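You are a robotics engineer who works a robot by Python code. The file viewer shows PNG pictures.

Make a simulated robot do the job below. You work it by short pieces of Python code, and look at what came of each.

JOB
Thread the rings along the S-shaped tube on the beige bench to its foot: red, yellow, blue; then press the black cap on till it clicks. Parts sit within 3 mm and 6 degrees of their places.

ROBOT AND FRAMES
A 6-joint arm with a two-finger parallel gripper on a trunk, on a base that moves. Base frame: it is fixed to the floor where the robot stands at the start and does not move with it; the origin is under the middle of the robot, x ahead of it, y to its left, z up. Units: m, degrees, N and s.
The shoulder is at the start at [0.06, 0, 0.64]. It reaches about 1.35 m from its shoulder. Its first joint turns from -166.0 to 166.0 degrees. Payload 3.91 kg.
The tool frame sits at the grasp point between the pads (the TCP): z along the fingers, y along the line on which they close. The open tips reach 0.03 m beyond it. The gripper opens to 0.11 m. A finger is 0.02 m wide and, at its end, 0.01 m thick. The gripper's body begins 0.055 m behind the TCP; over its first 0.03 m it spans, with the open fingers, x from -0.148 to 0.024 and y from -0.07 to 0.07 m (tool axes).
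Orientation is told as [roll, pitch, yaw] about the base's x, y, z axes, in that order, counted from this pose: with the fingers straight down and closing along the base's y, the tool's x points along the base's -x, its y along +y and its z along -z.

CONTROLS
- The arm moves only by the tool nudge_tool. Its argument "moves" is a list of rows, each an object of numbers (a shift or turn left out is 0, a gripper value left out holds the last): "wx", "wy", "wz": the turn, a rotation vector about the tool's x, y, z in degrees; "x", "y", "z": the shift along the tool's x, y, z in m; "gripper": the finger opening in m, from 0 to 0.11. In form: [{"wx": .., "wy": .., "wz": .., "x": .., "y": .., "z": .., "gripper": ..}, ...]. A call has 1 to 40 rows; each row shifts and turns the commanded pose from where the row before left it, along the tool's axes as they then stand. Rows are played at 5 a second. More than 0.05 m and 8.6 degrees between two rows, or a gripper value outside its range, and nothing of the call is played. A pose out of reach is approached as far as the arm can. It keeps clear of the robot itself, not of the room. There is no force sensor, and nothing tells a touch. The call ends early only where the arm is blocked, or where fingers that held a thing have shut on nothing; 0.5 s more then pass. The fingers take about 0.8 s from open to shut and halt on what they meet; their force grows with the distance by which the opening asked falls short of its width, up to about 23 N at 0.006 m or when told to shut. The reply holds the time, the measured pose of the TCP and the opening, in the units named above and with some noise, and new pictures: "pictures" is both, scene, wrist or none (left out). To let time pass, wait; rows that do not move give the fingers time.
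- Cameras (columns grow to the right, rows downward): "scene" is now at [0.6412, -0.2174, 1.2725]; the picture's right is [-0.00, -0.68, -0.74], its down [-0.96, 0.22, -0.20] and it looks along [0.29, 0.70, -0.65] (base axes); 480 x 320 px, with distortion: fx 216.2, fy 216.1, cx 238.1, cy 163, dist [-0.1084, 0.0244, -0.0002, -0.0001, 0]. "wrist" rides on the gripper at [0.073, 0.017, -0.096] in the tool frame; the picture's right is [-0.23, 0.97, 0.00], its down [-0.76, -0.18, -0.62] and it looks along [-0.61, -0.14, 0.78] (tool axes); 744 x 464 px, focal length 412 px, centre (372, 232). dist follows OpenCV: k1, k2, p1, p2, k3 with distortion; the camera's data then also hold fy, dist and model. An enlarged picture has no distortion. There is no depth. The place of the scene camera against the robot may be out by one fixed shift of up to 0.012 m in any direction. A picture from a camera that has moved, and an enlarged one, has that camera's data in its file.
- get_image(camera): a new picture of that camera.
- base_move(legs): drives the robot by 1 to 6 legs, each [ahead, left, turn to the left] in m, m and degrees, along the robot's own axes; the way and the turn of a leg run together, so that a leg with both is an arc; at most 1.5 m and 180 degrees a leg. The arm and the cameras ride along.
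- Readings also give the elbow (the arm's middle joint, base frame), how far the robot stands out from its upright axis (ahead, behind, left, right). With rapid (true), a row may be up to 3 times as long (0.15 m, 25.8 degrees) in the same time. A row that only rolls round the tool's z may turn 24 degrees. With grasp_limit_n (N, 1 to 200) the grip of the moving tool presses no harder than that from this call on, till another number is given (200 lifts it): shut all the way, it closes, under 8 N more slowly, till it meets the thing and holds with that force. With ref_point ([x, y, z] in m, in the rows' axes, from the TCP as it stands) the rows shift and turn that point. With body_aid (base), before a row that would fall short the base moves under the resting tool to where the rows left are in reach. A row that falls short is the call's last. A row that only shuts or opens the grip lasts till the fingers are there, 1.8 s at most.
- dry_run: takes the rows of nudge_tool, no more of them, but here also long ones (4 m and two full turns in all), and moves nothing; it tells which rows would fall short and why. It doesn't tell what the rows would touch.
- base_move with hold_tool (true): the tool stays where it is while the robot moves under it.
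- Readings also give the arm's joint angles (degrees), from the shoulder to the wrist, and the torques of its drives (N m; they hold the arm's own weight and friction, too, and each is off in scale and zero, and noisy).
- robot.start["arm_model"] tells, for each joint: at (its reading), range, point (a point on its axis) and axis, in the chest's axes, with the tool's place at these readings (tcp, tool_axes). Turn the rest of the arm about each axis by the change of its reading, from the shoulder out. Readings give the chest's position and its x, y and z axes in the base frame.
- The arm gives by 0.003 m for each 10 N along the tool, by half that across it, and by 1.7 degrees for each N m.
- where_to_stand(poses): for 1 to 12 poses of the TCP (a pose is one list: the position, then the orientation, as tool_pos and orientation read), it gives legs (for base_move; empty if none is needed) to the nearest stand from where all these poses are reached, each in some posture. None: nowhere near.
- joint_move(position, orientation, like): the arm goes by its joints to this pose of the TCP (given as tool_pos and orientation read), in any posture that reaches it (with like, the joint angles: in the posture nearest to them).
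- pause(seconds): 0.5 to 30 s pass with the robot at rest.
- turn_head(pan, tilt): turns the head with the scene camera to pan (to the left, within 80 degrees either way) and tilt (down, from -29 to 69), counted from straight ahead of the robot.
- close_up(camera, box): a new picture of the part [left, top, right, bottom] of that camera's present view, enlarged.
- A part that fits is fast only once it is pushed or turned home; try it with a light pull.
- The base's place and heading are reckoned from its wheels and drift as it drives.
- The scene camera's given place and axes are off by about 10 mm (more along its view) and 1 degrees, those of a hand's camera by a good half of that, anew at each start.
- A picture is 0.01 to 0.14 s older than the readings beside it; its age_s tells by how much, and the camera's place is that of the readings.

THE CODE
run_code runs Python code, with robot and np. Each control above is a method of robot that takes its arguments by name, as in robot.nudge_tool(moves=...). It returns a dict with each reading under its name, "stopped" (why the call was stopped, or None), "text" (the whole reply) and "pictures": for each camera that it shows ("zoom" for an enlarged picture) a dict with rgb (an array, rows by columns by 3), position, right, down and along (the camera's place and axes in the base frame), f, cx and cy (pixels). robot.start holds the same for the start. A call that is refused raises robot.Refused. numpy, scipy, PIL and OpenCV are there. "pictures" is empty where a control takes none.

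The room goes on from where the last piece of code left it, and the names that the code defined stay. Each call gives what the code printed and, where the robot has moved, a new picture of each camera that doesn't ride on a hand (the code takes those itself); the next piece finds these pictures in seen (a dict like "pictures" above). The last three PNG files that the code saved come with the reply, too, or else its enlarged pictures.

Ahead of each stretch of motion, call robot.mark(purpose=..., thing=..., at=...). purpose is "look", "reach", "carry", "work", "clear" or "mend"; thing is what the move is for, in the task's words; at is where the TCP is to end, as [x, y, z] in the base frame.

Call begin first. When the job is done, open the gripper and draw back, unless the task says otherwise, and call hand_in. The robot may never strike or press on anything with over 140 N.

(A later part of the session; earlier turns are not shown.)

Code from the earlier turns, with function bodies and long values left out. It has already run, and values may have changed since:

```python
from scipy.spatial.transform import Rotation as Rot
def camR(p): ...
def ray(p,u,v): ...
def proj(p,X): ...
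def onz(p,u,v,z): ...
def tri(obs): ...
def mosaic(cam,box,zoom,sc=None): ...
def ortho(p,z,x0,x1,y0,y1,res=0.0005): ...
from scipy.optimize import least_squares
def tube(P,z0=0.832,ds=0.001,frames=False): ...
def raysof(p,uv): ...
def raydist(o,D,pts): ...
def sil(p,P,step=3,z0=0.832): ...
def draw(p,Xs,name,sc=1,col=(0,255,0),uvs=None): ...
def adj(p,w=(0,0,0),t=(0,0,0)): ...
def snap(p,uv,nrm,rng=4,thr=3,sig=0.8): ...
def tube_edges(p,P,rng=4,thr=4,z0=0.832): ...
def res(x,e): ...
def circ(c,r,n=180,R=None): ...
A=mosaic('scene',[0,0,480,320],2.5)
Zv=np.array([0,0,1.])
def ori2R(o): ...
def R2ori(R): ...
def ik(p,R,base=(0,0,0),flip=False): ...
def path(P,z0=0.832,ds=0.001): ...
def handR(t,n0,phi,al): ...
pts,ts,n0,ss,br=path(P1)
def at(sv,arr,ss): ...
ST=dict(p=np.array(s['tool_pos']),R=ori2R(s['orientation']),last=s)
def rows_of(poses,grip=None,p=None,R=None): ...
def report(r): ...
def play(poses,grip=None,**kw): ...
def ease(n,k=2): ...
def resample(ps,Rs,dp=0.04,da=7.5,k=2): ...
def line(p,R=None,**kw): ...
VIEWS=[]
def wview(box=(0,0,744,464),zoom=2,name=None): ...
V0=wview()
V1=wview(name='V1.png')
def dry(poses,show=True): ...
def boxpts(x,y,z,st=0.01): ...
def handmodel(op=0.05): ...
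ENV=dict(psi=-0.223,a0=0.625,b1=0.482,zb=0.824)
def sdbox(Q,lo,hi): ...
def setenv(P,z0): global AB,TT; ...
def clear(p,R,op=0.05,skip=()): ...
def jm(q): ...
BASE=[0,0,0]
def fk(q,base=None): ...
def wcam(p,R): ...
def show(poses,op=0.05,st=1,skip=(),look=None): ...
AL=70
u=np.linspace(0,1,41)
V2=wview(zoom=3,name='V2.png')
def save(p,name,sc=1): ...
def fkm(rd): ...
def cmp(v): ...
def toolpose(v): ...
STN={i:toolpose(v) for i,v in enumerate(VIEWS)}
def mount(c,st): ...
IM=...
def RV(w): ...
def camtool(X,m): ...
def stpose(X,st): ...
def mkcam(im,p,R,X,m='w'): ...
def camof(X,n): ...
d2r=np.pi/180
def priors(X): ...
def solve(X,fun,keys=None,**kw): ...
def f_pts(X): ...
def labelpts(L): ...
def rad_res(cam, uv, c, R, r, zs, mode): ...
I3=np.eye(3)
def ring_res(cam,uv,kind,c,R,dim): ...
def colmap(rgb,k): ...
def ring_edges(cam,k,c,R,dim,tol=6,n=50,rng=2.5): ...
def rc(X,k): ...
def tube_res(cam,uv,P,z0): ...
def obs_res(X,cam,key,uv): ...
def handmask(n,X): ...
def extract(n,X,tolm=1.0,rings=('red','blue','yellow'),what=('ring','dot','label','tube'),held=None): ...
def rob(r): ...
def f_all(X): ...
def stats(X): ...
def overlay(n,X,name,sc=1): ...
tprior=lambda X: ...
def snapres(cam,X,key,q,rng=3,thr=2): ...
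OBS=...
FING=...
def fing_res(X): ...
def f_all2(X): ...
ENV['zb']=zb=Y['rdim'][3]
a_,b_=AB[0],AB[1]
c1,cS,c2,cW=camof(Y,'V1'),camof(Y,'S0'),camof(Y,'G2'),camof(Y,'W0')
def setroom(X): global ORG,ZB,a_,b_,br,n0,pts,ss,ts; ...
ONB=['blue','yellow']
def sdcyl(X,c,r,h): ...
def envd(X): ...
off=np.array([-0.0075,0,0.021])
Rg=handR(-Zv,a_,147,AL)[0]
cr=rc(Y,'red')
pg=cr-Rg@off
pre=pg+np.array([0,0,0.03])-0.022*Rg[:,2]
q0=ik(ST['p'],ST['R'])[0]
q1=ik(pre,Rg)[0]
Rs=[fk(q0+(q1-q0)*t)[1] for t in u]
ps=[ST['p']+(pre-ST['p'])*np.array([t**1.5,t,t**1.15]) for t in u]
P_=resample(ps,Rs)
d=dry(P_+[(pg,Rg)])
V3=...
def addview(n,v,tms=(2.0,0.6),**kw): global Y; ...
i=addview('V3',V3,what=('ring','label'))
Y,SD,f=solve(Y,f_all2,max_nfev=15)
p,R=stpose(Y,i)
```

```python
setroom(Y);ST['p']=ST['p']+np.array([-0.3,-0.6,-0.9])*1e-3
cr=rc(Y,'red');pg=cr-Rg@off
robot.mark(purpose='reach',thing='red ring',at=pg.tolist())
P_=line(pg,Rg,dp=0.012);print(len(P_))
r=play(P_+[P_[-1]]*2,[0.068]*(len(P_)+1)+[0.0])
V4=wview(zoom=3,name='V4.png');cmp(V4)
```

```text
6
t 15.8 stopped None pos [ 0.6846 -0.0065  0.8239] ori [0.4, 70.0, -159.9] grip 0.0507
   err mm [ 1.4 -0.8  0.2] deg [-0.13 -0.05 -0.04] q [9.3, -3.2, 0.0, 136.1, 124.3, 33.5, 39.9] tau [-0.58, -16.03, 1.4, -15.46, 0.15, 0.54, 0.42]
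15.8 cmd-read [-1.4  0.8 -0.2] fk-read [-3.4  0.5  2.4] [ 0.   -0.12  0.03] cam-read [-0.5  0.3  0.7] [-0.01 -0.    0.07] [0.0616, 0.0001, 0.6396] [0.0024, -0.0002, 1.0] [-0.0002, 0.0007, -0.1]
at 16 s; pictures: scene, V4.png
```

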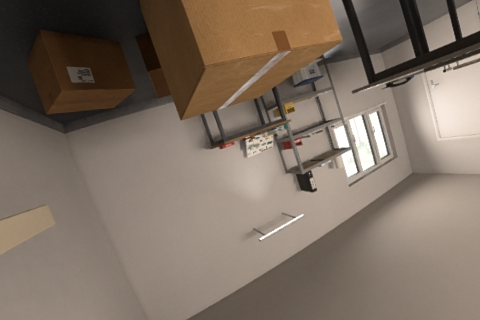

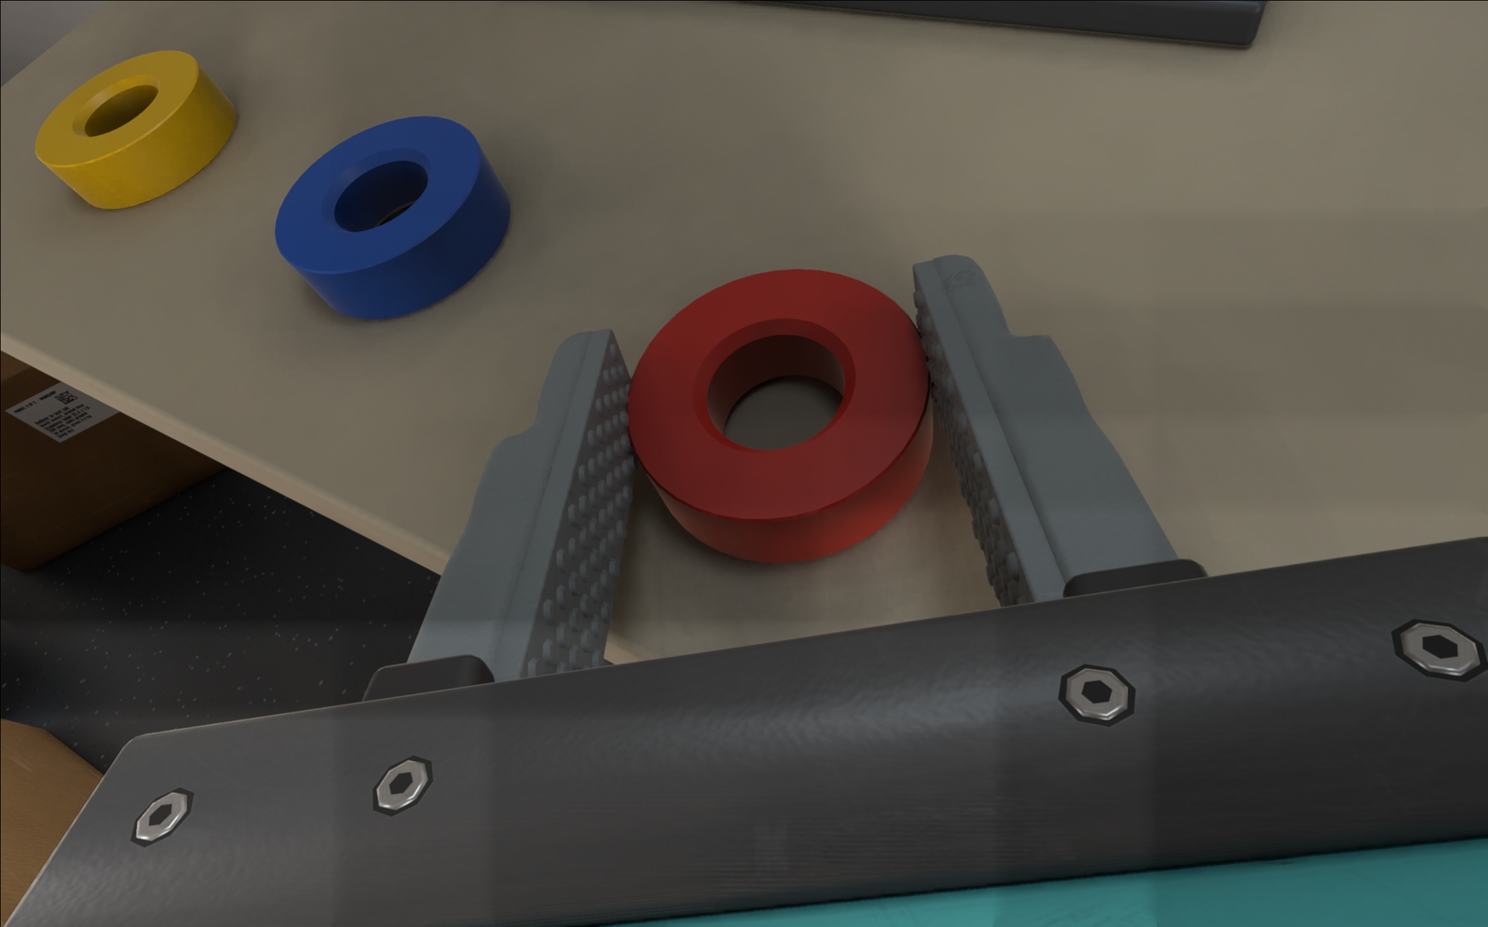

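```python
def ringframe(al,tx=0):
    # ring's axes in the tool frame: z = normal of its upper (trailing) face
    a=np.radians(al);z=np.array([np.sin(a),0,-np.cos(a)]);y=np.array([0,1.,0]);x=np.cross(y,z)
    return np.c_[x,y,z]@RV([np.radians(tx),0,0])
def inhand(v,k,h0,name=None):
    cam=mkcam(v,np.zeros(3),I3,Y);h=np.array(h0,float)
    for tol in(cam['f']/60,cam['f']/300):
        O=ring_edges(cam,k,h[:3],ringframe(*h[3:]),Y['rdim'],tol,120)
        f=least_squares(lambda h:np.concatenate([ring_res(cam,q,kd,h[:3],ringframe(*h[3:]),Y['rdim']) for kd,q in O.items()]+[(h-h0)/[.01,.01,.01,10,3]]),h,x_scale=[.001]*3+[1,1],loss='cauchy',f_scale=0.7);h=f.x
    print('in hand',k,(h[:3]*1e3).round(1),'alpha',h[3].round(1),'side',h[4].round(1),'res',np.median(abs(f.fun)).round(2),{kd:len(q) for kd,q in O.items()})
    if name:
        F=ringframe(*h[3:]);draw(cam,[circ(h[:3]+F[:,2]*.008,r_,60,F) for r_ in(.026,.014)],name,uvs=np.vstack(list(O.values())))
    return h
HG=inhand(V4,'red',np.r_[off,70,0])
i=addview('V4',V4,what=('ring',),rings=('blue','yellow'));p,R=stpose(Y,i);print('true-cmd',(p-ST['p'])*1e3,'ring',p+R@HG[:3],cr)
def clear(p,R,op=0.05,skip=()):
    best=[];parts={k:(X@R.T+p,rad) for k,(X,rad) in handmodel(op).items()}
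    q=ik(p,R,BASE)[0];W=p-0.205*R[:,2];fz=fk(np.r_[q[:3],0,0,0])[1][:,2];parts['forearm']=(W-np.linspace(0,.4,12)[:,None]*fz,0.055)
    for k,(X,rad) in parts.items():
        for e_,d in envd(X).items():
            if (k,e_) not in skip: best.append((round(float(d.min()-rad)*1000,1),k,e_))
    return sorted(best)
from scipy.interpolate import PchipInterpolator as PC
def profiles():
    phi=PC([-1,br[1]-0.005,br[2],br[3],br[3]+0.09,br[4],br[5],br[5]+0.09,br[6],br[7],br[8],2],[82,82,58,28,0,-6,-8,-22,-52,-80,-102,-102])
    dl=PC([-1,br[3]+0.08,br[4]-0.015,br[5]+0.005,br[5]+0.09,2],[0,0,5,5,0,0])
    return phi,dl
def pose_s(sv,h,corr=np.zeros(3)):
    phi,dl=profiles();t=at(max(sv,0),ts,ss);t/=np.linalg.norm(t);n=at(max(sv,0),n0,ss);n-=t*(n@t);n/=np.linalg.norm(n)
    c=at(max(sv,0),pts,ss)+Zv*max(-sv,0)
    R=handR(t,n,float(phi(sv)),h[3]+float(dl(sv)))[0]
    return c+corr-R@h[:3],R
SV=np.r_[np.arange(-0.02,br[9]-0.008,0.01),br[9]-0.008]
PS=[pose_s(v,HG) for v in SV];pp=np.array([p for p,R in PS]);RR=np.array([R for p,R in PS])
for base in [(0.10,0,0),(0.12,0,0),(0.14,0,0),(0.10,-0.04,0),(0.12,-0.04,0),(0.14,-0.04,0),(0.14,-0.08,0),(0.14,-0.12,0)]:
    j=jm(ik(pp,RR,base));o=[j[SV<0.15].min().round(1),j[(SV>.15)&(SV<.5)].min().round(1),j[SV>.5].min().round(1)]
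    print(base,o)
    for k,ph in(('yellow',138),('blue',143),('yellow',180),('blue',185)):
        R=handR(-Zv,a_,ph,AL);p=rc(Y,k)-R[0]@off;print('     ',k,ph,ik(p,R,base).round(0),ik(p+[0,0,.04],R,base).round(0))
for k,onb in(('yellow',['blue']),('blue',[])):
    ONB=onb
    for ph in(134,138,143,180):
        R=handR(-Zv,a_,ph,AL)[0];print(k,ph,clear(rc(Y,k)-R@off,R,0.068)[1:5])
ONB=['blue','yellow']
```

```text
in hand red [-8.   0.1 21.3] alpha 70.0 side -0.1 res 0.2 {'out': 118, 'in': 83}
V4 pose corr mm [-1.2 -0.3 -0.1] deg [ 0.03 -0.02  0.01] sd [0.2 0.2 0.2] {('ring', 'blue', 'out'): 49, ('ring', 'blue', 'in'): 34, ('ring', 'yellow', 'out'): 47}
true-cmd [-0.0939 -0.8505  0.4868] ring [ 0.6994 -0.0009  0.8095] [0.6994 0.0001 0.8095]
(0.1, 0, 0) [np.float64(15.8), np.float64(2.6), np.float64(8.2)]
      yellow 138 [[-16.  -3. 136. 150.  26.  23.]] [[-16.  -6. 134. 144.  21.  30.]]
      blue 143 [[ -3.  -8. 141. 137.  29.  32.]] [[ -3. -11. 139. 129.  25.  41.]]
      yellow 180 [[ -33.    1.  132. -105.   45.  -49.]] [[ -33.   -2.  129. -100.   44.  -56.]]
      blue 185 [[ -24.   -6.  139. -109.   42.  -47.]] [[ -24.   -8.  136. -104.   41.  -55.]]
(0.12, 0, 0) [np.float64(15.5), np.float64(3.8), np.float64(8.5)]
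      yellow 138 [[-16.  -5. 138. 152.  25.  22.]] [[-16.  -8. 135. 145.  21.  29.]]
      blue 143 [[ -3. -11. 143. 137.  28.  32.]] [[ -3. -14. 141. 128.  24.  42.]]
      yellow 180 [[ -35.   -0.  133. -104.   46.  -49.]] [[ -35.   -3.  131. -100.   45.  -56.]]
      blue 185 [[ -26.   -7.  140. -108.   43.  -48.]] [[ -26.  -10.  138. -102.   42.  -56.]]
(0.14, 0, 0) [np.float64(15.1), np.float64(4.8), np.float64(8.4)]
      yellow 138 [[-17.  -7. 140. 153.  25.  21.]] [[-17. -10. 137. 147.  20.  27.]]
      blue 143 [[ -4. -13. 145. 137.  28.  33.]] [[ -4. -16. 142. 128.  24.  43.]]
      yellow 180 [[ -36.   -2.  135. -103.   47.  -49.]] [[-36.  -5. 133. -99.  46. -56.]]
      blue 185 [[ -27.   -9.  142. -107.   44.  -48.]] [[ -27.  -12.  139. -101.   43.  -56.]]
(0.1, -0.04, 0) [np.float64(18.7), np.float64(3.9), np.float64(5.6)]
      yellow 138 [[-20.  -2. 135. 160.  24.  15.]] [[-20.  -5. 132. 156.  19.  20.]]
      blue 143 [[ -9.  -8. 141. 147.  26.  25.]] [[ -9. -11. 138. 140.  22.  33.]]
      yellow 180 [[ -37.    3.  129. -102.   48.  -50.]] [[-37.   1. 127. -98.  47. -57.]]
      blue 185 [[ -29.   -4.  137. -105.   46.  -49.]] [[ -29.   -7.  134. -100.   45.  -56.]]
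(0.12, -0.04, 0) [np.float64(18.4), np.float64(5.1), np.float64(5.9)]
      yellow 138 [[-21.  -4. 137. 162.  24.  14.]] [[-21.  -6. 134. 158.  19.  18.]]
      blue 143 [[-10. -10. 143. 148.  26.  25.]] [[-10. -13. 140. 140.  21.  33.]]
      yellow 180 [[ -38.    2.  131. -101.   49.  -50.]] [[-38.  -1. 129. -97.  48. -57.]]
      blue 185 [[ -30.   -5.  139. -104.   47.  -49.]] [[-30.  -8. 136. -99.  46. -56.]]
(0.14, -0.04, 0) [np.float64(18.1), np.float64(6.1), np.float64(6.0)]
      yellow 138 [[-22.  -5. 138. 165.  24.  12.]] [[-22.  -8. 136. 161.  19.  16.]]
      blue 143 [[-10. -12. 144. 149.  25.  24.]] [[-10. -15. 142. 141.  20.  33.]]
      yellow 180 [[ -40.    0.  133. -100.   50.  -50.]] [[-40.  -2. 130. -96.  49. -57.]]
      blue 185 [[ -32.   -7.  140. -103.   48.  -49.]] [[-32. -10. 138. -98.  47. -57.]]
(0.14, -0.08, 0) [np.float64(21.2), np.float64(7.4), np.float64(3.5)]
      yellow 138 [[-27.  -4. 137. 176.  23.   3.]] [[-27.  -7. 134. 175.  18.   4.]]
      blue 143 [[-16. -11. 144. 162.  23.  14.]] [[-16. -14. 141. 157.  18.  19.]]
      yellow 180 [[-43.   3. 130. -97.  52. -51.]] [[-43.   0. 128. -93.  52. -57.]]
      blue 185 [[-36.  -5. 138. -99.  51. -50.]] [[-36.  -8. 136. -95.  50. -57.]]
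(0.14, -0.12, 0) [np.float64(24.3), np.float64(8.5), np.float64(1.0)]
      yellow 138 [[ -32.   -2.  135. -173.   23.   -5.]] [[ -32.   -5.  133. -171.   18.   -7.]]
      blue 143 [[-22. -10. 142. 176.  23.   3.]] [[-22. -13. 140. 175.  17.   4.]]
      yellow 180 [[-46.   5. 127. -94.  55. -52.]] [[-46.   3. 125. -91.  54. -58.]]
      blue 185 [[-41.  -3. 136. -96.  54. -51.]] [[-41.  -5. 133. -92.  54. -57.]]
yellow 134 [(2.5, 'finger', 'bench'), (9.0, 'neck', 'bench'), (9.6, 'head', 'bench'), (9.7, 'body2', 'blue')]
yellow 138 [(2.5, 'finger', 'bench'), (15.1, 'body2', 'blue'), (16.2, 'finger', 'blue'), (16.7, 'neck', 'bench')]
yellow 143 [(2.5, 'finger', 'bench'), (18.4, 'body', 'bench'), (19.3, 'finger', 'blue'), (22.0, 'body2', 'bench')]
yellow 180 [(19.3, 'body', 'bench'), (42.4, 'head', 'bench'), (42.5, 'body2', 'bench'), (42.9, 'finger', 'blue')]
blue 134 [(14.0, 'neck', 'bench'), (14.7, 'head', 'bench'), (18.4, 'body', 'bench'), (22.0, 'body2', 'bench')]
blue 138 [(18.4, 'body', 'bench'), (21.7, 'neck', 'bench'), (22.0, 'body2', 'bench'), (22.9, 'head', 'bench')]
blue 143 [(18.4, 'body', 'bench'), (22.0, 'body2', 'bench'), (30.6, 'neck', 'bench'), (32.2, 'head', 'bench')]
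blue 180 [(21.4, 'body', 'bench'), (46.6, 'body2', 'bench'), (47.5, 'head', 'bench'), (59.5, 'neck', 'bench')]
at 16 s; pictures: none, as the robot has not moved
```

```python
def bez(P,u):
    P=np.array(P,float);from math import comb
    n=len(P)-1;return sum(comb(n,i)*((1-u)**(n-i)*u**i)[:,None]*P[i] for i in range(n+1))
def carry(h,c1,ph0,ph1=82):
    c0=ST['p']+ST['R']@h[:3]
    C=bez([c0,c0+[0,0,0.12],np.r_[c0[:2]*.8+c1[:2]*.2,c1[2]+0.0],c1],u)
    L=np.r_[0,np.cumsum(np.linalg.norm(np.diff(C,axis=0),axis=1))];w=np.clip((L-0.03)/(L[-1]-0.03),0,1);w=w*0.5+0.5*w*w*(3-2*w)
    Rs=handR(-Zv,a_,ph0+(ph1-ph0)*w,h[3]);Rs[0]=ST['R']
    return resample(C-Rs@h[:3],Rs,dp=0.03,da=6,k=3)
c1=pts[0]+[-0.11,0,0.045]
P_=carry(HG,c1,147);show(P_);d=dry(P_)
if d['text'].startswith('every') and min(clear(p,R)[0][0] for p,R in P_[2:])>20:
    robot.mark(purpose='carry',thing='red ring',at=(P_[-1][0]+[0.11,0,0]).tolist())
    r=play(P_);V5=wview(zoom=3,name='V5.png');cmp(V5);HG=inhand(V5,'red',HG)
```

```text
0 [ 0.683 -0.006  0.831] [  9.  -3. 136. 123.  33.  41.] jm 11.0 [(9.5, 'finger', 'bench'), (25.4, 'body', 'bench')] 
1 [ 0.683 -0.006  0.845] [  9.  -4. 135. 121.  32.  44.] jm 12.0 [(23.4, 'finger', 'bench'), (39.3, 'body', 'bench')] 
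2 [ 0.684 -0.007  0.865] [ 10.  -5. 133. 114.  33.  50.] jm 14.0 [(44.3, 'finger', 'bench'), (57.7, 'head', 'bench')] 
3 [ 0.685 -0.009  0.891] [ 12.  -6. 130. 103.  37.  59.] jm 17.0 [(59.6, 'head', 'bench'), (63.6, 'neck', 'bench')] 
4 [ 0.686 -0.011  0.912] [ 14.  -5. 128.  95.  43.  64.] jm 19.0 [(64.4, 'head', 'bench'), (67.5, 'head', 'white')] 
5 [ 0.688 -0.013  0.93 ] [ 16.  -5. 125.  89.  49.  67.] jm 22.0 [(58.6, 'head', 'white'), (62.6, 'neck', 'white')] 
6 [ 0.69  -0.016  0.947] [ 17.  -4. 122.  84.  56.  69.] jm 25.0 [(54.7, 'head', 'white'), (58.7, 'neck', 'white')] 
7 [ 0.693 -0.018  0.964] [ 18.  -2. 119.  80.  62.  70.] jm 28.0 [(56.5, 'head', 'white'), (60.5, 'neck', 'white')] 
8 [ 0.695 -0.021  0.98 ] [ 19.  -1. 115.  77.  68.  71.] jm 32.0 [(63.9, 'head', 'white'), (67.9, 'neck', 'white')] 
9 [ 0.699 -0.024  0.996] [ 20.   1. 112.  75.  74.  72.] jm 35.0 [(76.3, 'head', 'white'), (80.3, 'neck', 'white')] 
10 [ 0.702 -0.028  1.013] [ 20.   2. 108.  72.  80.  72.] jm 35.0 [(92.4, 'head', 'white'), (94.6, 'finger', 'tube')] 
11 [ 0.707 -0.032  1.031] [ 20.   4. 104.  70.  85.  72.] jm 30.0 [(91.8, 'finger', 'tube'), (105.0, 'body', 'tube')] 
12 [ 0.714 -0.039  1.05 ] [20.  6. 99. 69. 92. 73.] jm 23.0 [(87.7, 'finger', 'tube'), (100.6, 'body', 'tube')] 
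13 [ 0.722 -0.047  1.065] [21.  8. 95. 68. 96. 73.] jm 19.0 [(84.2, 'finger', 'tube'), (100.3, 'body', 'tube')] 
14 [ 0.73  -0.056  1.071] [21. 10. 92. 67. 99. 73.] jm 16.0 [(79.5, 'finger', 'tube'), (102.1, 'body', 'tube')] 
15 [ 0.734 -0.061  1.072] [ 21.  11.  91.  67. 100.  73.] jm 15.0 [(75.9, 'finger', 'tube'), (103.0, 'body', 'tube')] 
every row is in reach
t 19.6 stopped None pos [ 0.7347 -0.0617  1.0726] ori [0.8, 69.8, -94.5] grip 0.0507
   err mm [ 0.4 -0.4  0.1] deg [-0.26 -0.25  0.01] q [21.1, 10.6, 0.0, 91.3, 66.7, 100.2, 72.6] tau [-0.11, -33.79, 1.31, -19.49, 1.12, 0.31, 0.34]
19.6 cmd-read [-0.4  0.4 -0.1] fk-read [-3.2  2.1  2.7] [ 0.03 -0.2   0.03] cam-read [ 0.1 -0.4  0.6] [ 0.13 -0.04  0.07] [0.0616, 0.0, 0.6397] [0.0037, -0.001, 1.0] [-0.0002, 0.0007, -0.1]
in hand red [-7.9  0.1 21.5] alpha 69.7 side -0.1 res 0.27 {'out': 121, 'in': 138}
at 20 s; pictures: scene, V5.png
```

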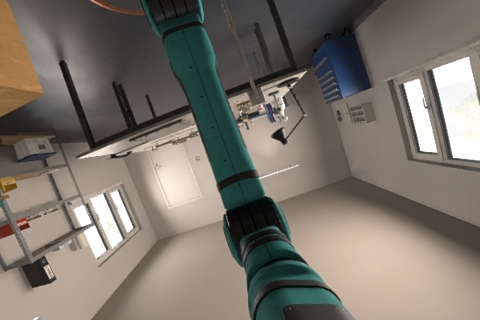

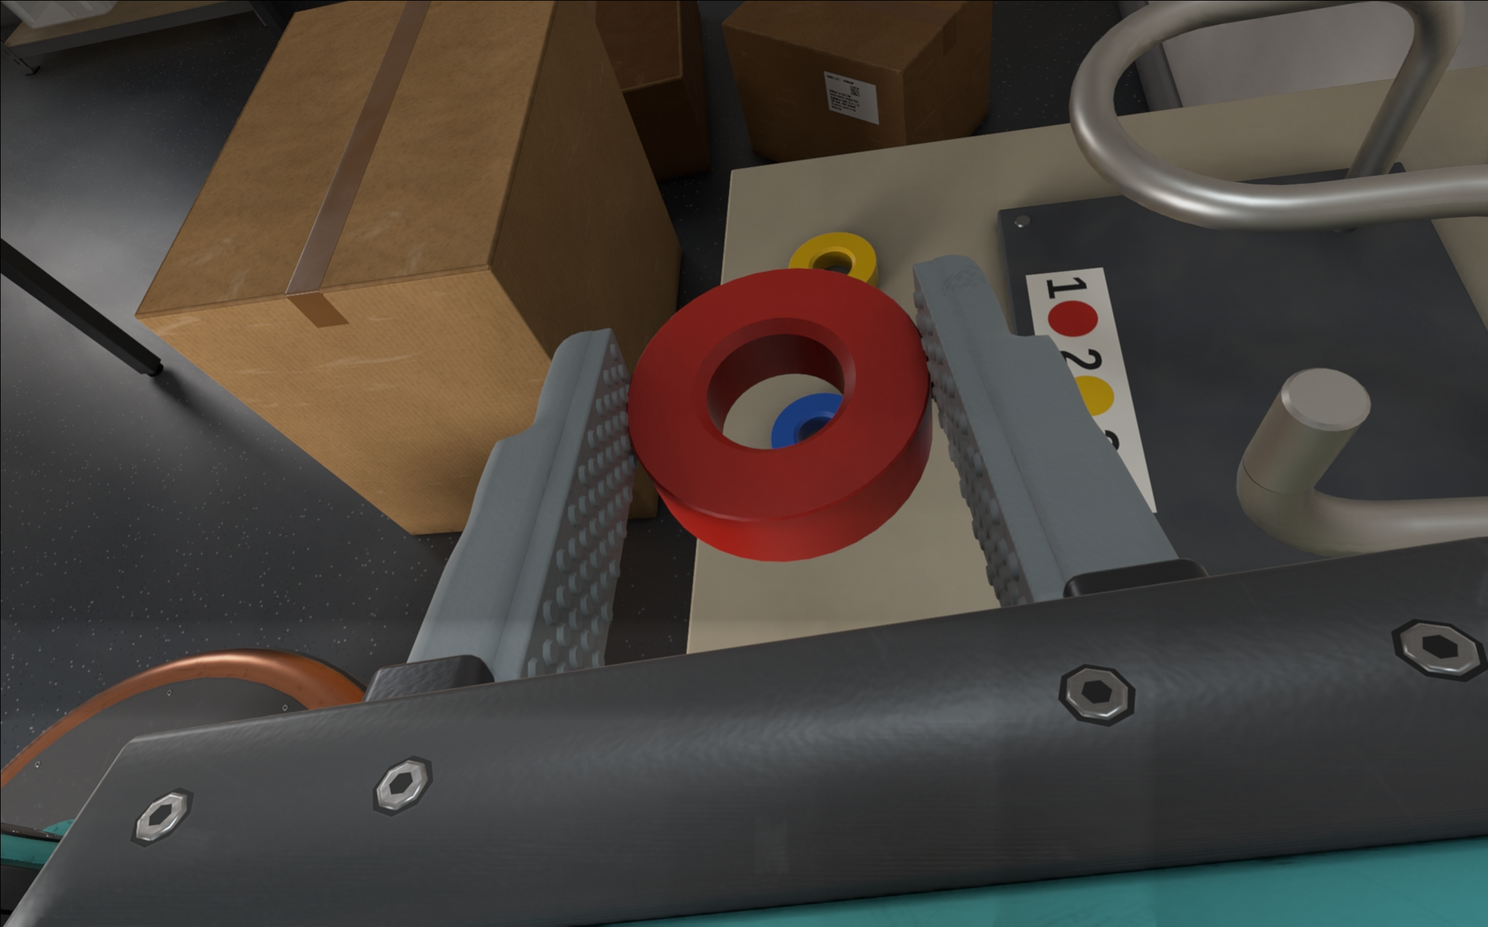

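```python
def add_tiptop(n,X,M=None):
    cam=camof(X,n);P=X['tube'];c=np.array([P[0],P[1],P[2]+P[4]]);C=circ(c,P[12]-.0005,36)
    v=c-cam['position'];v[2]=0;v/=np.linalg.norm(v);C=C[(C-c)@v>0.003]
    OBS[n][('tiptop',)]=snapres(cam,X,('tiptop',),proj(cam,C),5,4)
i=addview('V5',V5,rings=('yellow',),held='red');add_tiptop('V5',Y)
Y,SD,f=solve(Y,f_all2,max_nfev=12)
for k in Y: print(k,Y[k],SD[k])
p,R=stpose(Y,i);print('true-cmd',(p-ST['p'])*1e3,Rot.from_matrix(R@ST['R'].T).as_rotvec(degrees=True))
Ypre={k:v.copy() for k,v in Y.items()};setroom(Y)
robot.mark(purpose='carry',thing='red ring',at=(ST['p']+[0.11,0,0]).tolist())
r=robot.base_move(legs=[[0.11,0,0]]);print(r['text'])
ST['p']=ST['p']+[0.11,0,0];report(r);BASE=list(r['robot x, y, heading'])
V6=wview(zoom=3,name='V6.png');cmp(V6);HG=inhand(V6,'red',HG)
```

```text
V5 pose corr mm [ 0.5  1.3 -0.3] deg [-0.09  0.32 -0.11] sd [0.1 0.1 0.2] {('ring', 'yellow', 'out'): 54, ('dot', 0): 11, ('label', 1): 8, ('label', 2): 14, ('tube',): 104}
cw [-0.0041  0.0008 -0.0015 -0.0003 -0.004  -0.0013 -0.001 ] [0.0001 0.0002 0.0007 0.0007 0.0006 0.0009 0.0011]
cs [ 0.0054 -0.0135  0.0098 -0.0042  0.0159 -0.     -0.0037] [0.0005 0.0004 0.0005 0.0008 0.0007 0.0009 0.001 ]
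cs2 [ 0. -0. -0. -0. -0. -0.] [0.001  0.001  0.001  0.0026 0.0026 0.0026]
('st', 0) [-0.0002 -0.0005  0.0001  0.0002  0.      0.0002] [0.0004 0.0005 0.0004 0.0007 0.0008 0.0007]
('st', 1) [ 0.0001  0.     -0.0005 -0.0006 -0.0016  0.0014] [0.0003 0.0004 0.0003 0.0007 0.0008 0.0006]
('st', 2) [ 0.0011  0.0001  0.0007  0.0002  0.0002 -0.0004] [0.0003 0.0003 0.0003 0.0008 0.0007 0.0007]
tube [ 0.846  -0.0446  0.9456 -0.2301  0.0672  0.0397  0.0492  0.0596  0.0405  0.0596  0.0491  0.04    0.008 ] [0.0005 0.0004 0.0006 0.0018 0.0002 0.0004 0.0003 0.0001 0.0002 0.0001 0.0002 0.0003 0.    ]
rdim [0.0259 0.0118 0.0158 0.8016] [0.     0.     0.0001 0.0007]
red [0.6998 0.    ] [0.0004 0.0003]
blue [0.7434 0.1068] [0.0004 0.0004]
yellow [0.7755 0.22  ] [0.0005 0.0005]
label [ 0.8783  0.1001  0.8117 -0.2249  0.02    0.0747] [0.0005 0.0004 0.0007 0.0012 0.     0.0001]
dots [0.8875 0.1403 0.8764 0.0919 0.8654 0.0434 0.0123] [0.0006 0.0005 0.0005 0.0004 0.0005 0.0004 0.    ]
cap [1.1294 0.158  0.0149 0.0219] [0.001  0.0007 0.0003 0.0009]
fing [0.0098 0.001  0.0298] [0.0001 0.0002 0.0004]
('st', 3) [-0.0008 -0.0003  0.0002  0.0001 -0.0019 -0.0008] [0.0003 0.0003 0.0004 0.0007 0.0009 0.0007]
('st', 4) [-0.0008 -0.0002  0.      0.0005 -0.0004  0.0002] [0.0004 0.0003 0.0004 0.0008 0.0011 0.0008]
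('st', 5) [ 0.0005  0.0008 -0.0005 -0.0004  0.0025 -0.0012] [0.0004 0.0004 0.0004 0.0007 0.0008 0.0008]
true-cmd [0.9429 0.2692 0.0428] [-0.2239 -0.1305 -0.0239]
time_s: 21.2
tool_pos: [0.8499, -0.0632, 1.0715]
orientation: [-0.4, 70.0, -95.7]
grip_width: 0.0507
joint angles: [21.2, 10.7, 0.0, 91.3, 66.8, 100.3, 73.0]
joint torques: [-0.98, -35.62, 2.06, -19.91, 1.05, 0.25, 0.34]
elbow: [0.319, -0.0571, 1.2126]
robot x, y, heading: [0.1096, 0.0001, -0.2]
stands out: [0.787, 0.305, 0.305, 0.322]
chest position: [0.1759, 0.0004, 0.6398]
chest axes: [[1.0, -0.0012, -0.0039], [0.0012, 1.0, 0.001], [0.0039, -0.001, 1.0]]
head pan, tilt: [-80.1, 10.0]
t 21.2 stopped None pos [ 0.8499 -0.0632  1.0715] ori [-0.4, 70.0, -95.7] grip 0.0507
   err mm [ 5.6 -1.9 -1. ] deg [-0.03  0.14 -0.06] q [21.2, 10.7, 0.0, 91.3, 66.8, 100.3, 73.0] tau [-0.98, -35.62, 2.06, -19.91, 1.05, 0.25, 0.34]
21.2 cmd-read [-5.6  1.9  1. ] fk-read [-3.7  1.9  3. ] [-0.01 -0.12 -0.13] cam-read [-0.9  1.9  0.2] [ 0.1  -0.04  0.03] [0.1759, 0.0004, 0.6398] [0.0039, -0.001, 1.0] [0.1096, 0.0001, -0.2]
in hand red [-8.   0.1 21.8] alpha 69.8 side -0.2 res 0.26 {'out': 122, 'in': 135}
at 21 s; pictures: scene, V6.png
```

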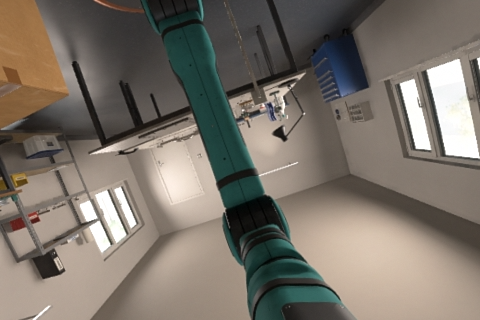

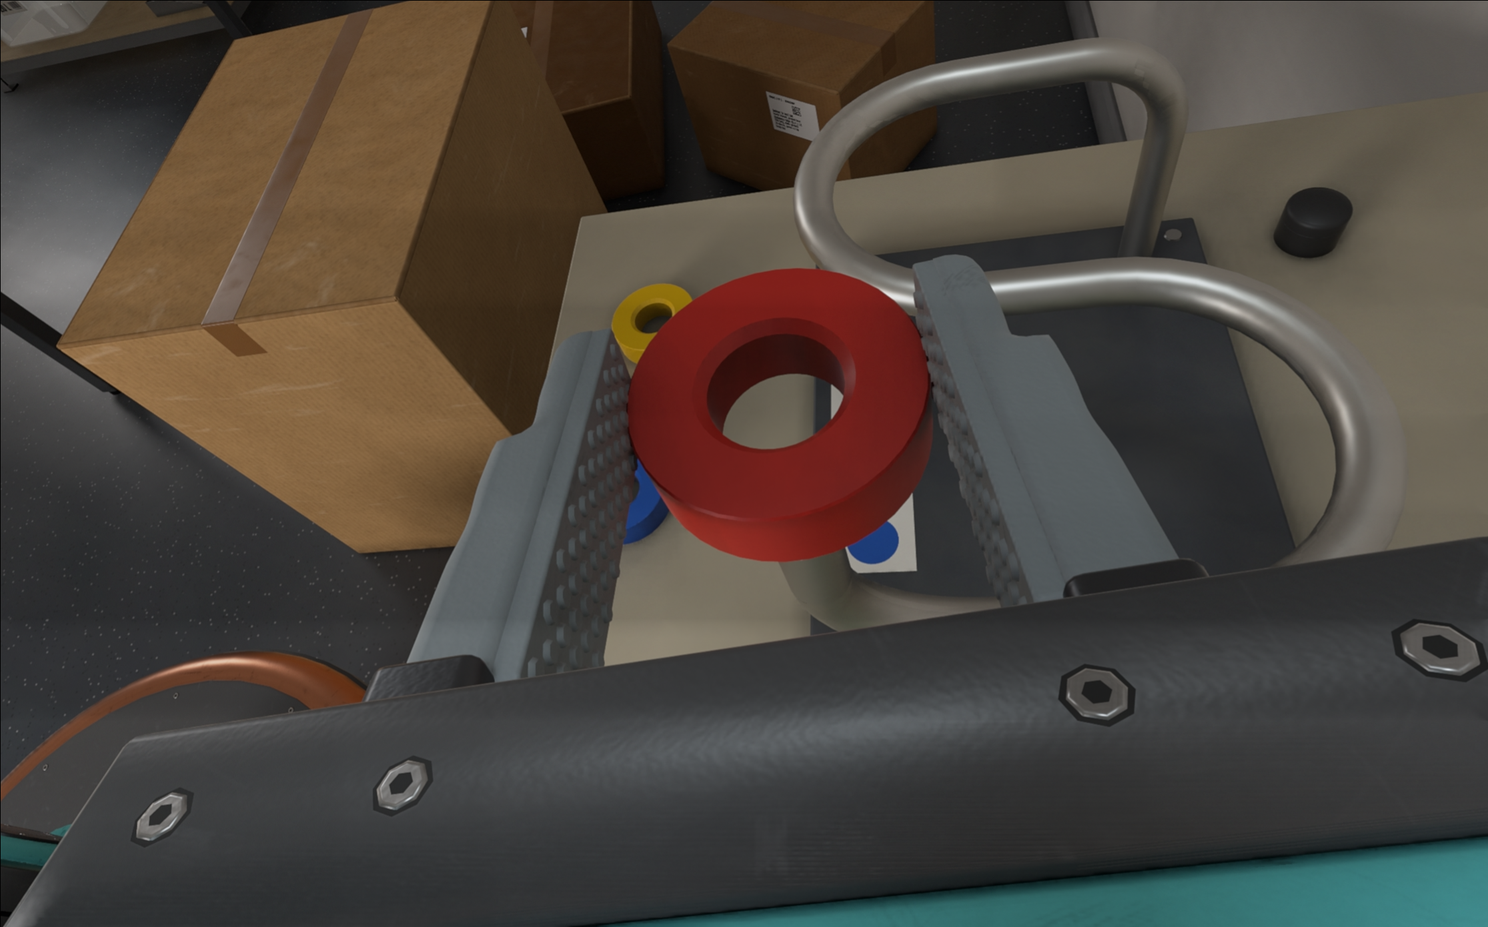

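```python
BASE=[0.114,0.0004,0]
i=addview('V6',V6,tms=(3,1.5,0.6),rings=('yellow','blue'),held='red');overlay('V6',Y,'o1.png')
def relrep(i,h):
    p,R=stpose(Y,i);c=p+R@h[:3]
    ext=np.vstack([pts[0]+np.linspace(.08,0.001,80)[:,None]*Zv,pts]);te=np.vstack([np.tile(-Zv,(80,1)),ts]);se=np.r_[-np.linspace(.08,0.001,80),ss]
    j=np.linalg.norm(ext-c,axis=1).argmin();d=c-ext[j];d-=te[j]*(d@te[j]);ax=R@ringframe(*h[3:])[:,2]
    print('true-cmd mm',((p-ST['p'])*1e3).round(1),'deg',Rot.from_matrix(R@ST['R'].T).as_rotvec(degrees=True).round(2),'| s',se[j].round(3),'ring off axis (a,b,z) mm',(AB@d*1e3).round(1),'tilt',np.degrees(np.arccos(-ax@te[j])).round(1))
    return p,R
p,R=relrep(i,HG)
PS=[pose_s(v,HG) for v in SV]
for v,(p_,R_) in list(zip(SV,PS))[::2]+[(SV[-1],PS[-1])]:
    q=ik(p_,R_,BASE);print(v.round(3),q[0].round(0),jm(q).round(0),clear(p_,R_,skip=[('finger','tube')])[:3],[c[0] for c in clear(p_,R_) if c[1:]==('finger','tube')])
dry(PS[::2][:39]+[PS[-1]]);
```

```text
V6 pose corr mm [-1.5  0.5 -0.3] deg [0.   0.18 0.01] sd [0.1 0.1 0.1] {('ring', 'yellow', 'out'): 29, ('ring', 'yellow', 'in'): 34, ('ring', 'blue', 'out'): 36, ('dot', 2): 13, ('label', 2): 5, ('label', 3): 6, ('tube',): 113}
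true-cmd mm [ 3.6 -0.4 -1.1] deg [ 0.02  0.31 -0.04] | s -0.044 ring off axis (a,b,z) mm [3.4 1.4 0. ] tilt 0.6
-0.02 [21. 11. 94. 66. 99. 70.] [16.] [(75.7, 'body', 'tube'), (104.2, 'body2', 'tube'), (114.8, 'wrist', 'tube')] [22.1]
0.0 [21. 11. 95. 66. 99. 69.] [16.] [(68.9, 'body', 'tube'), (97.2, 'body2', 'tube'), (106.0, 'wrist', 'tube')] [16.9]
0.02 [21. 12. 97. 65. 98. 67.] [17.] [(61.9, 'body', 'tube'), (86.6, 'head', 'white'), (90.3, 'body2', 'tube')] [16.9]
0.04 [ 21.  11. 100.  65.  92.  48.] [23.] [(45.9, 'head', 'white'), (53.8, 'body', 'tube'), (81.8, 'body2', 'tube')] [11.5]
0.06 [ 21.   9. 102.  64.  84.  18.] [31.] [(20.8, 'head', 'white'), (43.9, 'body', 'tube'), (68.2, 'head', 'bench')] [5.4]
0.08 [ 20.   7. 105.  64.  72. -10.] [42.] [(29.0, 'body', 'tube'), (40.5, 'head', 'white'), (56.8, 'body2', 'tube')] [3.0]
0.1 [ 18.   6. 105.  61.  63. -22.] [42.] [(13.7, 'body', 'tube'), (41.3, 'body2', 'tube'), (56.4, 'cam', 'tube')] [7.6]
0.12 [ 15.   6. 101.  45.  59. -14.] [46.] [(8.3, 'body', 'tube'), (27.6, 'body2', 'tube'), (32.9, 'cam', 'tube')] [16.9]
0.14 [12.  8. 96. 31. 57. -8.] [51.] [(13.1, 'cam', 'tube'), (23.9, 'body', 'tube'), (25.5, 'body2', 'tube')] [16.8]
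0.16 [ 12.  12.  89.  26.  66. -23.] [49.] [(15.2, 'cam', 'tube'), (38.9, 'head', 'card'), (39.0, 'body2', 'tube')] [12.9]
0.18 [ 11.  16.  84.  22.  72. -40.] [43.] [(32.9, 'cam', 'tube'), (43.6, 'body', 'tube'), (48.9, 'body2', 'tube')] [12.1]
0.2 [  9.  18.  80.  20.  75. -58.] [40.] [(48.6, 'body', 'tube'), (57.2, 'cam', 'tube'), (59.2, 'body2', 'tube')] [11.8]
0.22 [  8.  21.  77.  20.  78. -76.] [37.] [(53.7, 'body', 'tube'), (72.5, 'body2', 'tube'), (79.7, 'cam', 'tube')] [11.6]
0.24 [  7.  23.  73.  20.  84. -93.] [31.] [(52.4, 'body', 'tube'), (78.8, 'cam', 'tube'), (79.4, 'body2', 'tube')] [11.6]
0.26 [   5.   25.   70.   18.   89. -109.] [26.] [(51.9, 'body', 'tube'), (79.0, 'cam', 'tube'), (79.4, 'body2', 'tube')] [11.7]
0.28 [   3.   26.   68.   16.   93. -126.] [22.] [(52.0, 'body', 'tube'), (79.5, 'cam', 'tube'), (79.9, 'body2', 'tube')] [11.9]
0.3 [   1.   26.   68.   13.   96. -143.] [16.] [(51.8, 'body', 'tube'), (79.7, 'cam', 'tube'), (80.1, 'body2', 'tube')] [12.0]
0.32 [  -0.   26.   68.   10.   98. -161.] [5.] [(50.7, 'body', 'tube'), (79.2, 'cam', 'tube'), (79.3, 'body2', 'tube')] [12.0]
0.34 [  -1.   24.   71.   10.   98. -166.] [4.] [(52.0, 'body', 'tube'), (71.9, 'cam', 'tube'), (79.2, 'body2', 'tube')] [16.6]
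0.36 [  -1.   22.   74.   11.   97. -167.] [5.] [(57.3, 'body', 'tube'), (64.1, 'cam', 'tube'), (79.9, 'body2', 'tube')] [16.9]
0.38 [  -0.   18.   79.   15.   92. -156.] [13.] [(38.1, 'body', 'tube'), (54.8, 'body2', 'tube'), (59.1, 'cam', 'tube')] [14.0]
0.4 [   0.   14.   85.   20.   85. -140.] [28.] [(24.8, 'body', 'tube'), (34.7, 'body2', 'tube'), (57.5, 'cam', 'tube')] [12.6]
0.42 [   0.   10.   92.   24.   75. -124.] [40.] [(9.4, 'cam', 'tube'), (29.8, 'body2', 'tube'), (36.7, 'body', 'tube')] [12.6]
0.44 [  -2.    5.   98.   24.   62. -107.] [49.] [(-4.6, 'cam', 'tube'), (60.3, 'body', 'tube'), (60.7, 'wrist', 'tube')] [12.7]
0.46 [ -6.   2. 102.  16.  49. -83.] [45.] [(37.8, 'cam', 'tube'), (60.8, 'body', 'tube'), (88.8, 'body2', 'tube')] [12.9]
0.48 [-12.   1. 104.  -5.  41. -48.] [43.] [(61.6, 'body', 'tube'), (89.6, 'body2', 'tube'), (94.4, 'cam', 'tube')] [13.3]
0.5 [-19.   3. 103. -30.  46. -10.] [44.] [(62.5, 'body', 'tube'), (90.5, 'body2', 'tube'), (95.3, 'cam', 'tube')] [13.5]
0.52 [-24.   8.  98. -45.  60.  16.] [49.] [(63.4, 'body', 'tube'), (91.2, 'body2', 'tube'), (96.1, 'cam', 'tube')] [13.9]
0.54 [-26.  16.  90. -51.  79.  30.] [36.] [(64.1, 'body', 'tube'), (92.0, 'body2', 'tube'), (96.8, 'cam', 'tube')] [14.4]
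0.56 [-26.  23.  82. -54.  94.  35.] [21.] [(62.4, 'body', 'tube'), (90.5, 'body2', 'tube'), (94.5, 'cam', 'tube')] [16.1]
0.58 [-27.  27.  80. -64.  99.  31.] [16.] [(56.7, 'body', 'tube'), (85.0, 'body2', 'tube'), (85.0, 'cam', 'tube')] [16.9]
0.6 [-26.  30.  79. -73. 104.  28.] [11.] [(53.4, 'body', 'tube'), (75.0, 'cam', 'tube'), (81.3, 'body2', 'tube')] [16.9]
0.62 [-25.  33.  75. -73. 106.   0.] [9.] [(53.8, 'body', 'tube'), (70.3, 'cam', 'tube'), (80.4, 'body2', 'tube')] [10.2]
0.64 [-24.  35.  73. -72. 105. -30.] [10.] [(46.9, 'body', 'tube'), (72.2, 'cam', 'tube'), (73.1, 'body2', 'tube')] [6.7]
0.66 [-23.  36.  69. -66. 105. -59.] [10.] [(38.6, 'body', 'tube'), (62.2, 'head', 'bench'), (66.2, 'neck', 'bench')] [5.4]
0.68 [-23.  38.  68. -63. 106. -66.] [9.] [(37.2, 'body', 'tube'), (49.3, 'head', 'bench'), (53.3, 'neck', 'bench')] [15.6]
0.7 [-23.  38.  69. -63. 105. -64.] [10.] [(33.8, 'head', 'bench'), (37.8, 'neck', 'bench'), (40.3, 'body', 'tube')] [16.9]
0.72 [-23.  39.  71. -62. 104. -63.] [11.] [(21.0, 'head', 'bench'), (25.0, 'neck', 'bench'), (35.3, 'finger', 'plate')] [16.9]
0.74 [-23.  39.  72. -62. 104. -61.] [11.] [(13.4, 'head', 'bench'), (15.3, 'finger', 'plate'), (17.4, 'neck', 'bench')] [16.9]
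0.752 [-23.  40.  72. -62. 103. -60.] [12.] [(3.5, 'finger', 'plate'), (12.3, 'head', 'bench'), (13.2, 'neck', 'bench')] [16.9]
0.752 [-23.  40.  72. -62. 103. -60.] [12.] [(3.5, 'finger', 'plate'), (12.3, 'head', 'bench'), (13.2, 'neck', 'bench')] [16.9]
every row is in reach
at 21 s; pictures: scene, o1.png
```

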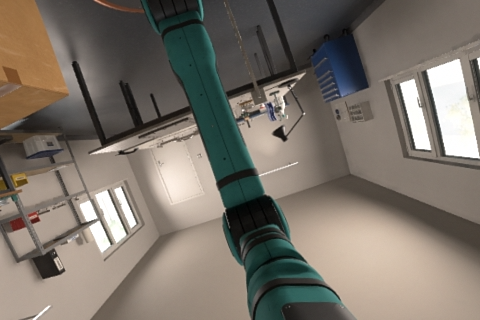

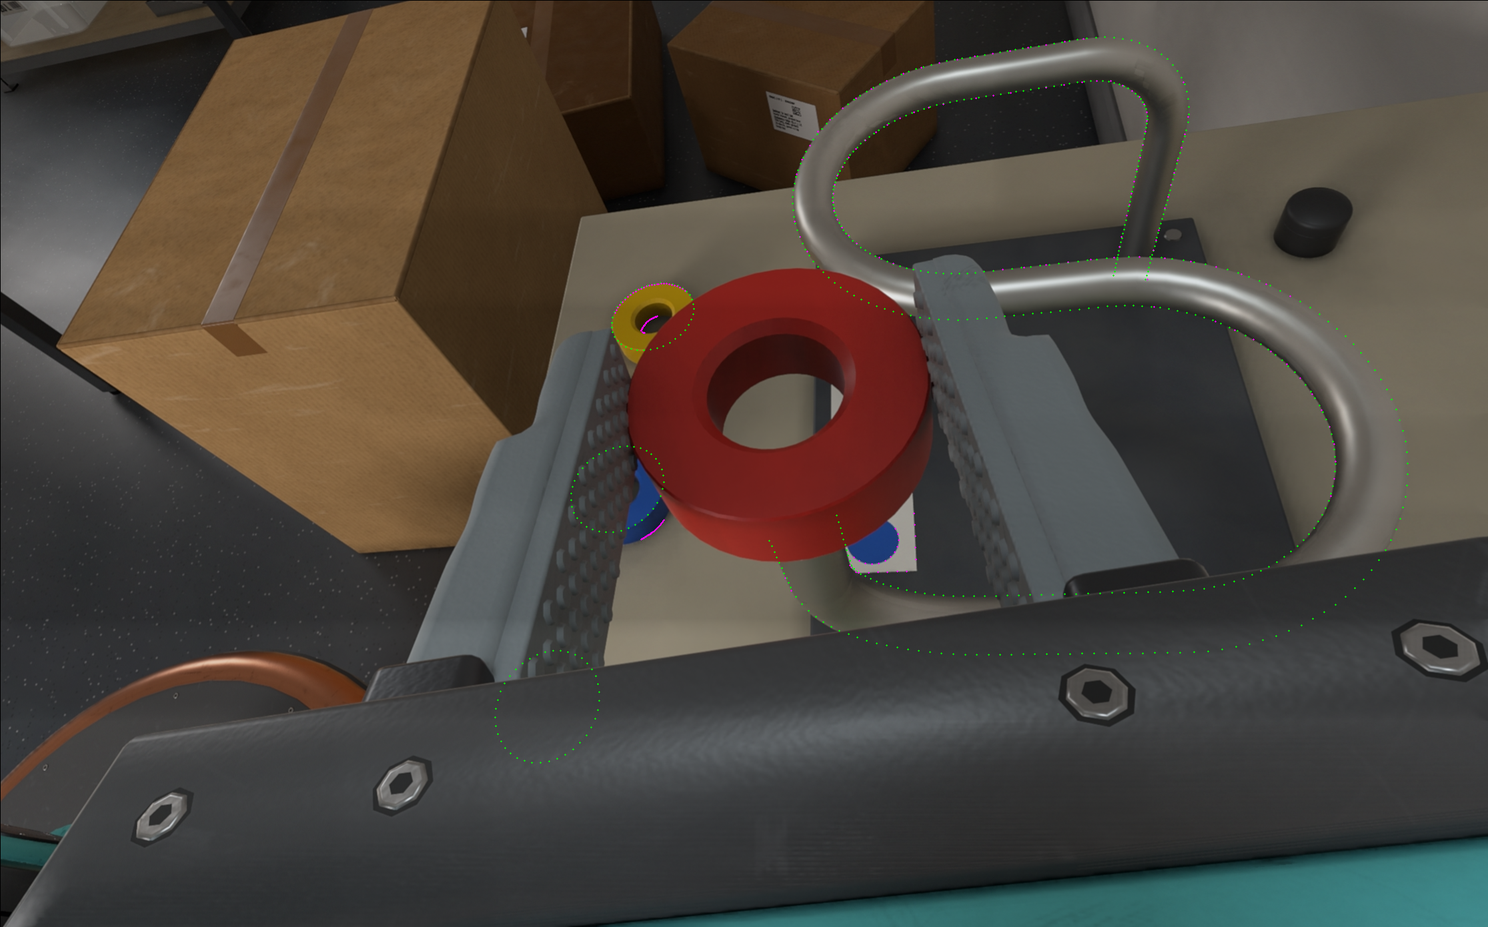

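```python
HM=handmodel(0.051)
def pose_sp(sv,ph,h,dl=0):
    t=at(max(sv,0),ts,ss);t/=np.linalg.norm(t);n=at(max(sv,0),n0,ss);n-=t*(n@t);n/=np.linalg.norm(n)
    c=at(max(sv,0),pts,ss)+Zv*max(-sv,0);R=handR(t,n,ph,h[3]+dl)[0];return c-R@h[:3],R
HX=np.vstack([X_ for k,(X_,r_) in HM.items() if k!='finger']);HR=np.concatenate([np.full(len(X_),r_) for k,(X_,r_) in HM.items() if k!='finger'])
def cfast(p,R): return 1e3*min((d-HR).min() for d in envd(HX@R.T+p).values())
dl=profiles()[1]
for rng_,phs in [((0,0.24),np.arange(-20,111,10)),((0.30,0.52),np.arange(-50,41,10)),((0.52,0.76),np.arange(-120,1,10))]:
    print('  s   '+''.join('%8d'%v for v in phs))
    for sv in np.arange(*rng_,0.015):
        row=''
        for ph in phs:
            p_,R_=pose_sp(sv,ph,HG,float(dl(sv)));row+='%4d/%-3d'%(cfast(p_,R_),jm(ik(p_,R_,BASE))[0])
        print('%.3f  '%sv+row)
```

```text
s        -20     -10       0      10      20      30      40      50      60      70      80      90     100     110
0.000     4/-35   9/-36  18/-35  31/-32  46/-27  54/-22  51/-15  54/-8   68/-1   68/6    68/14   68/23   68/32   68/40 
0.015    -9/-33  -3/-35   7/-34  22/-31  39/-26  54/-21  48/-14  51/-7   63/0    63/7    63/15   63/23   63/32   63/39 
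0.030   -14/-29  -6/-30   5/-30  21/-27  38/-23  46/-17  45/-11  48/-5   55/1    57/9    58/17   58/25   58/34   59/36 
0.045    29/-11  34/-12  39/-11  39/-9   40/-6   41/-1   43/2    45/8    47/13   46/19   33/25   22/32   18/35   25/31 
0.060    23/8    22/8    21/9    22/11   23/13   26/16   29/19   32/23   37/26   25/30    3/33  -14/36   -8/32   -4/27 
0.075     9/29    6/31    5/32    6/34    9/35   11/37   16/38   22/39   28/39   16/39  -11/37  -27/33  -17/30  -32/26 
0.090    -2/48   -2/48   -2/48   -2/47   -2/46    0/44    7/42   15/41   23/39   29/36    8/34    2/32  -16/28  -37/22 
0.105    -5/50   -5/50   -6/49   -6/48   -5/47   -4/46    2/44   10/42   19/40   30/38   21/36    7/34  -16/28  -37/22 
0.120     4/50    2/52    2/51    2/50    4/49    5/47    8/46   14/44   22/42   32/40   35/38    7/34  -16/28  -37/22 
0.135    17/50   12/53    7/53    6/52   10/51   17/49   21/47   25/46   31/44   39/42   35/39    7/34  -16/28  -37/23 
0.150     2/53    0/54    2/54    3/54    8/53   13/50    0/47   -2/43   -2/39    0/35    4/30    3/25  -16/20  -37/15 
0.165    -7/53   -8/55   -1/54    9/50   22/45   14/41   -3/36   -8/31   -9/26   -5/22    2/17    0/13  -16/9   -37/5  
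0.180   -10/54    1/57   15/51   30/44   45/37   45/31   32/25   27/19   -2/14  -34/9   -53/5   -55/1   -53/-1  -47/-4 
0.195    11/55   25/56   39/47   50/38   60/29   62/22   53/14   36/8     7/2   -26/-2  -44/-6  -45/-9  -44/-12 -38/-14
0.210    23/57   34/52   49/41   57/31   60/22   58/13   47/5    41/-2   33/-8   11/-13   4/-17   3/-21 -16/-23 -37/-24
0.225    26/58   40/47   53/36   57/25   60/14   49/5    37/-3   31/-12  27/-19  11/-24   2/-29   0/-32 -16/-34 -37/-35
  s        -50     -40     -30     -20     -10       0      10      20      30      40
0.300    -5/-2   -1/6    13/14   29/21   44/18   57/13   61/6    63/0    53/-7   37/-14
0.315    -5/-6   -1/-2   13/3    29/9    44/9    57/5    61/2    53/-2   36/-6   20/-11
0.330    -4/0    -2/-5   13/-4   30/0    45/3    57/1    60/0    45/-2   28/-5   13/-8 
0.345    -4/0     4/-5   17/-5   33/0    48/4    57/2    59/0    43/-1   27/-4   13/-7 
0.360    -3/0    10/-5   22/-5   37/0    53/4    57/3    57/1    41/-1   26/-3   13/-6 
0.375    -4/-2    9/-6   21/0    34/6    42/10   54/7    56/4    45/1    30/-2   13/-6 
0.390   -14/-6  -17/2     4/11   16/18   33/20   46/16   54/11   50/5    32/0    17/-7 
0.405   -22/1   -19/13   -5/22    8/31   23/29   37/22   49/14   46/6    37/-1   23/-9 
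0.420   -21/11  -17/25  -10/35    1/44   17/35   33/26   48/17   39/8    31/-1   18/-9 
0.435   -12/24  -16/39  -12/44  -15/49   -6/41    6/31   21/21   31/11   21/2    13/-6 
0.450    31/32   24/37   16/41   12/46   11/47   13/37   14/27   19/17   12/8     1/0  
0.465    64/32   63/36   57/40   48/45   39/49   32/43   26/33   24/24    9/15   -6/7  
0.480    64/33   63/37   62/41   60/45   57/49   52/48   39/39   25/31   10/23   -2/16 
0.495    64/37   63/40   62/43   60/46   57/49   52/52   39/46   25/39   10/32   -2/26 
0.510    64/42   63/45   62/47   60/49   57/51   52/52   39/51   25/46   10/41   -2/36 
  s       -120    -110    -100     -90     -80     -70     -60     -50     -40     -30     -20     -10       0
0.520   -11/15   22/21   47/27   62/33   65/38   64/43   64/45   64/47   63/48   62/50   60/51   57/52   52/53 
0.535    -1/7    34/11   52/16   64/20   65/25   64/29   64/34   64/38   63/42   62/46   60/50   57/53   52/55 
0.550    15/-1   36/1    55/5    65/8    65/12   64/17   64/21   64/26   63/31   62/37   60/42   57/48   52/53 
0.565    17/-3   36/0    55/2    61/6    61/9    61/13   60/18   60/23   59/28   59/34   57/40   55/46   52/52 
0.580    17/-2   36/0    55/3    56/6    56/10   56/14   56/18   56/23   56/28   55/34   55/40   54/46   52/52 
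0.595    17/-2   36/0    53/3    53/7    53/10   53/14   53/18   53/23   53/28   53/34   53/40   53/46   52/51 
0.610    24/3    43/4    51/6    52/8    54/10   56/12   57/15   58/18   59/22   60/26   60/30   60/35   61/40 
0.625    27/14   42/12   47/10   53/8    57/7    61/5    63/4    65/4    65/4    66/5    66/8    66/11   66/15 
0.640    24/21   33/16   43/11   52/6    59/1    62/-3   64/-7   65/-11  65/-14  66/-15  66/-14  66/-12  66/-7 
0.655    11/25   26/17   40/9    53/2    60/-5   62/-13  63/-20  51/-27  46/-33  45/-37  42/-37  32/-34  29/-28
0.670    13/25   27/15   41/6    49/-2   43/-11  42/-19  42/-28  42/-36  42/-44  25/-50   9/-50   0/-46  -3/-39
0.685    10/25   25/16   39/7    35/-1   29/-10  27/-18  27/-27  27/-35  27/-42  25/-47   9/-48   0/-44  -3/-37
0.700    16/26   29/16   32/8    23/0    14/-9   12/-18  12/-26  12/-34  12/-40  12/-45   9/-46   0/-42  -3/-36
0.715     9/26   18/17   23/8    11/0     0/-8   -2/-17  -2/-25  -2/-32  -2/-39  -2/-43  -2/-44  -2/-40  -3/-34
0.730     0/27   10/18   15/9     2/0   -12/-7  -17/-16 -17/-24 -17/-31 -17/-37 -17/-41 -17/-42 -17/-39 -17/-33
0.745    -6/27    6/18   12/9    -2/1   -21/-7  -32/-15 -32/-23 -32/-30 -32/-36 -32/-40 -32/-40 -32/-37 -32/-32
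at 21 s; pictures: none, as the robot has not moved
```

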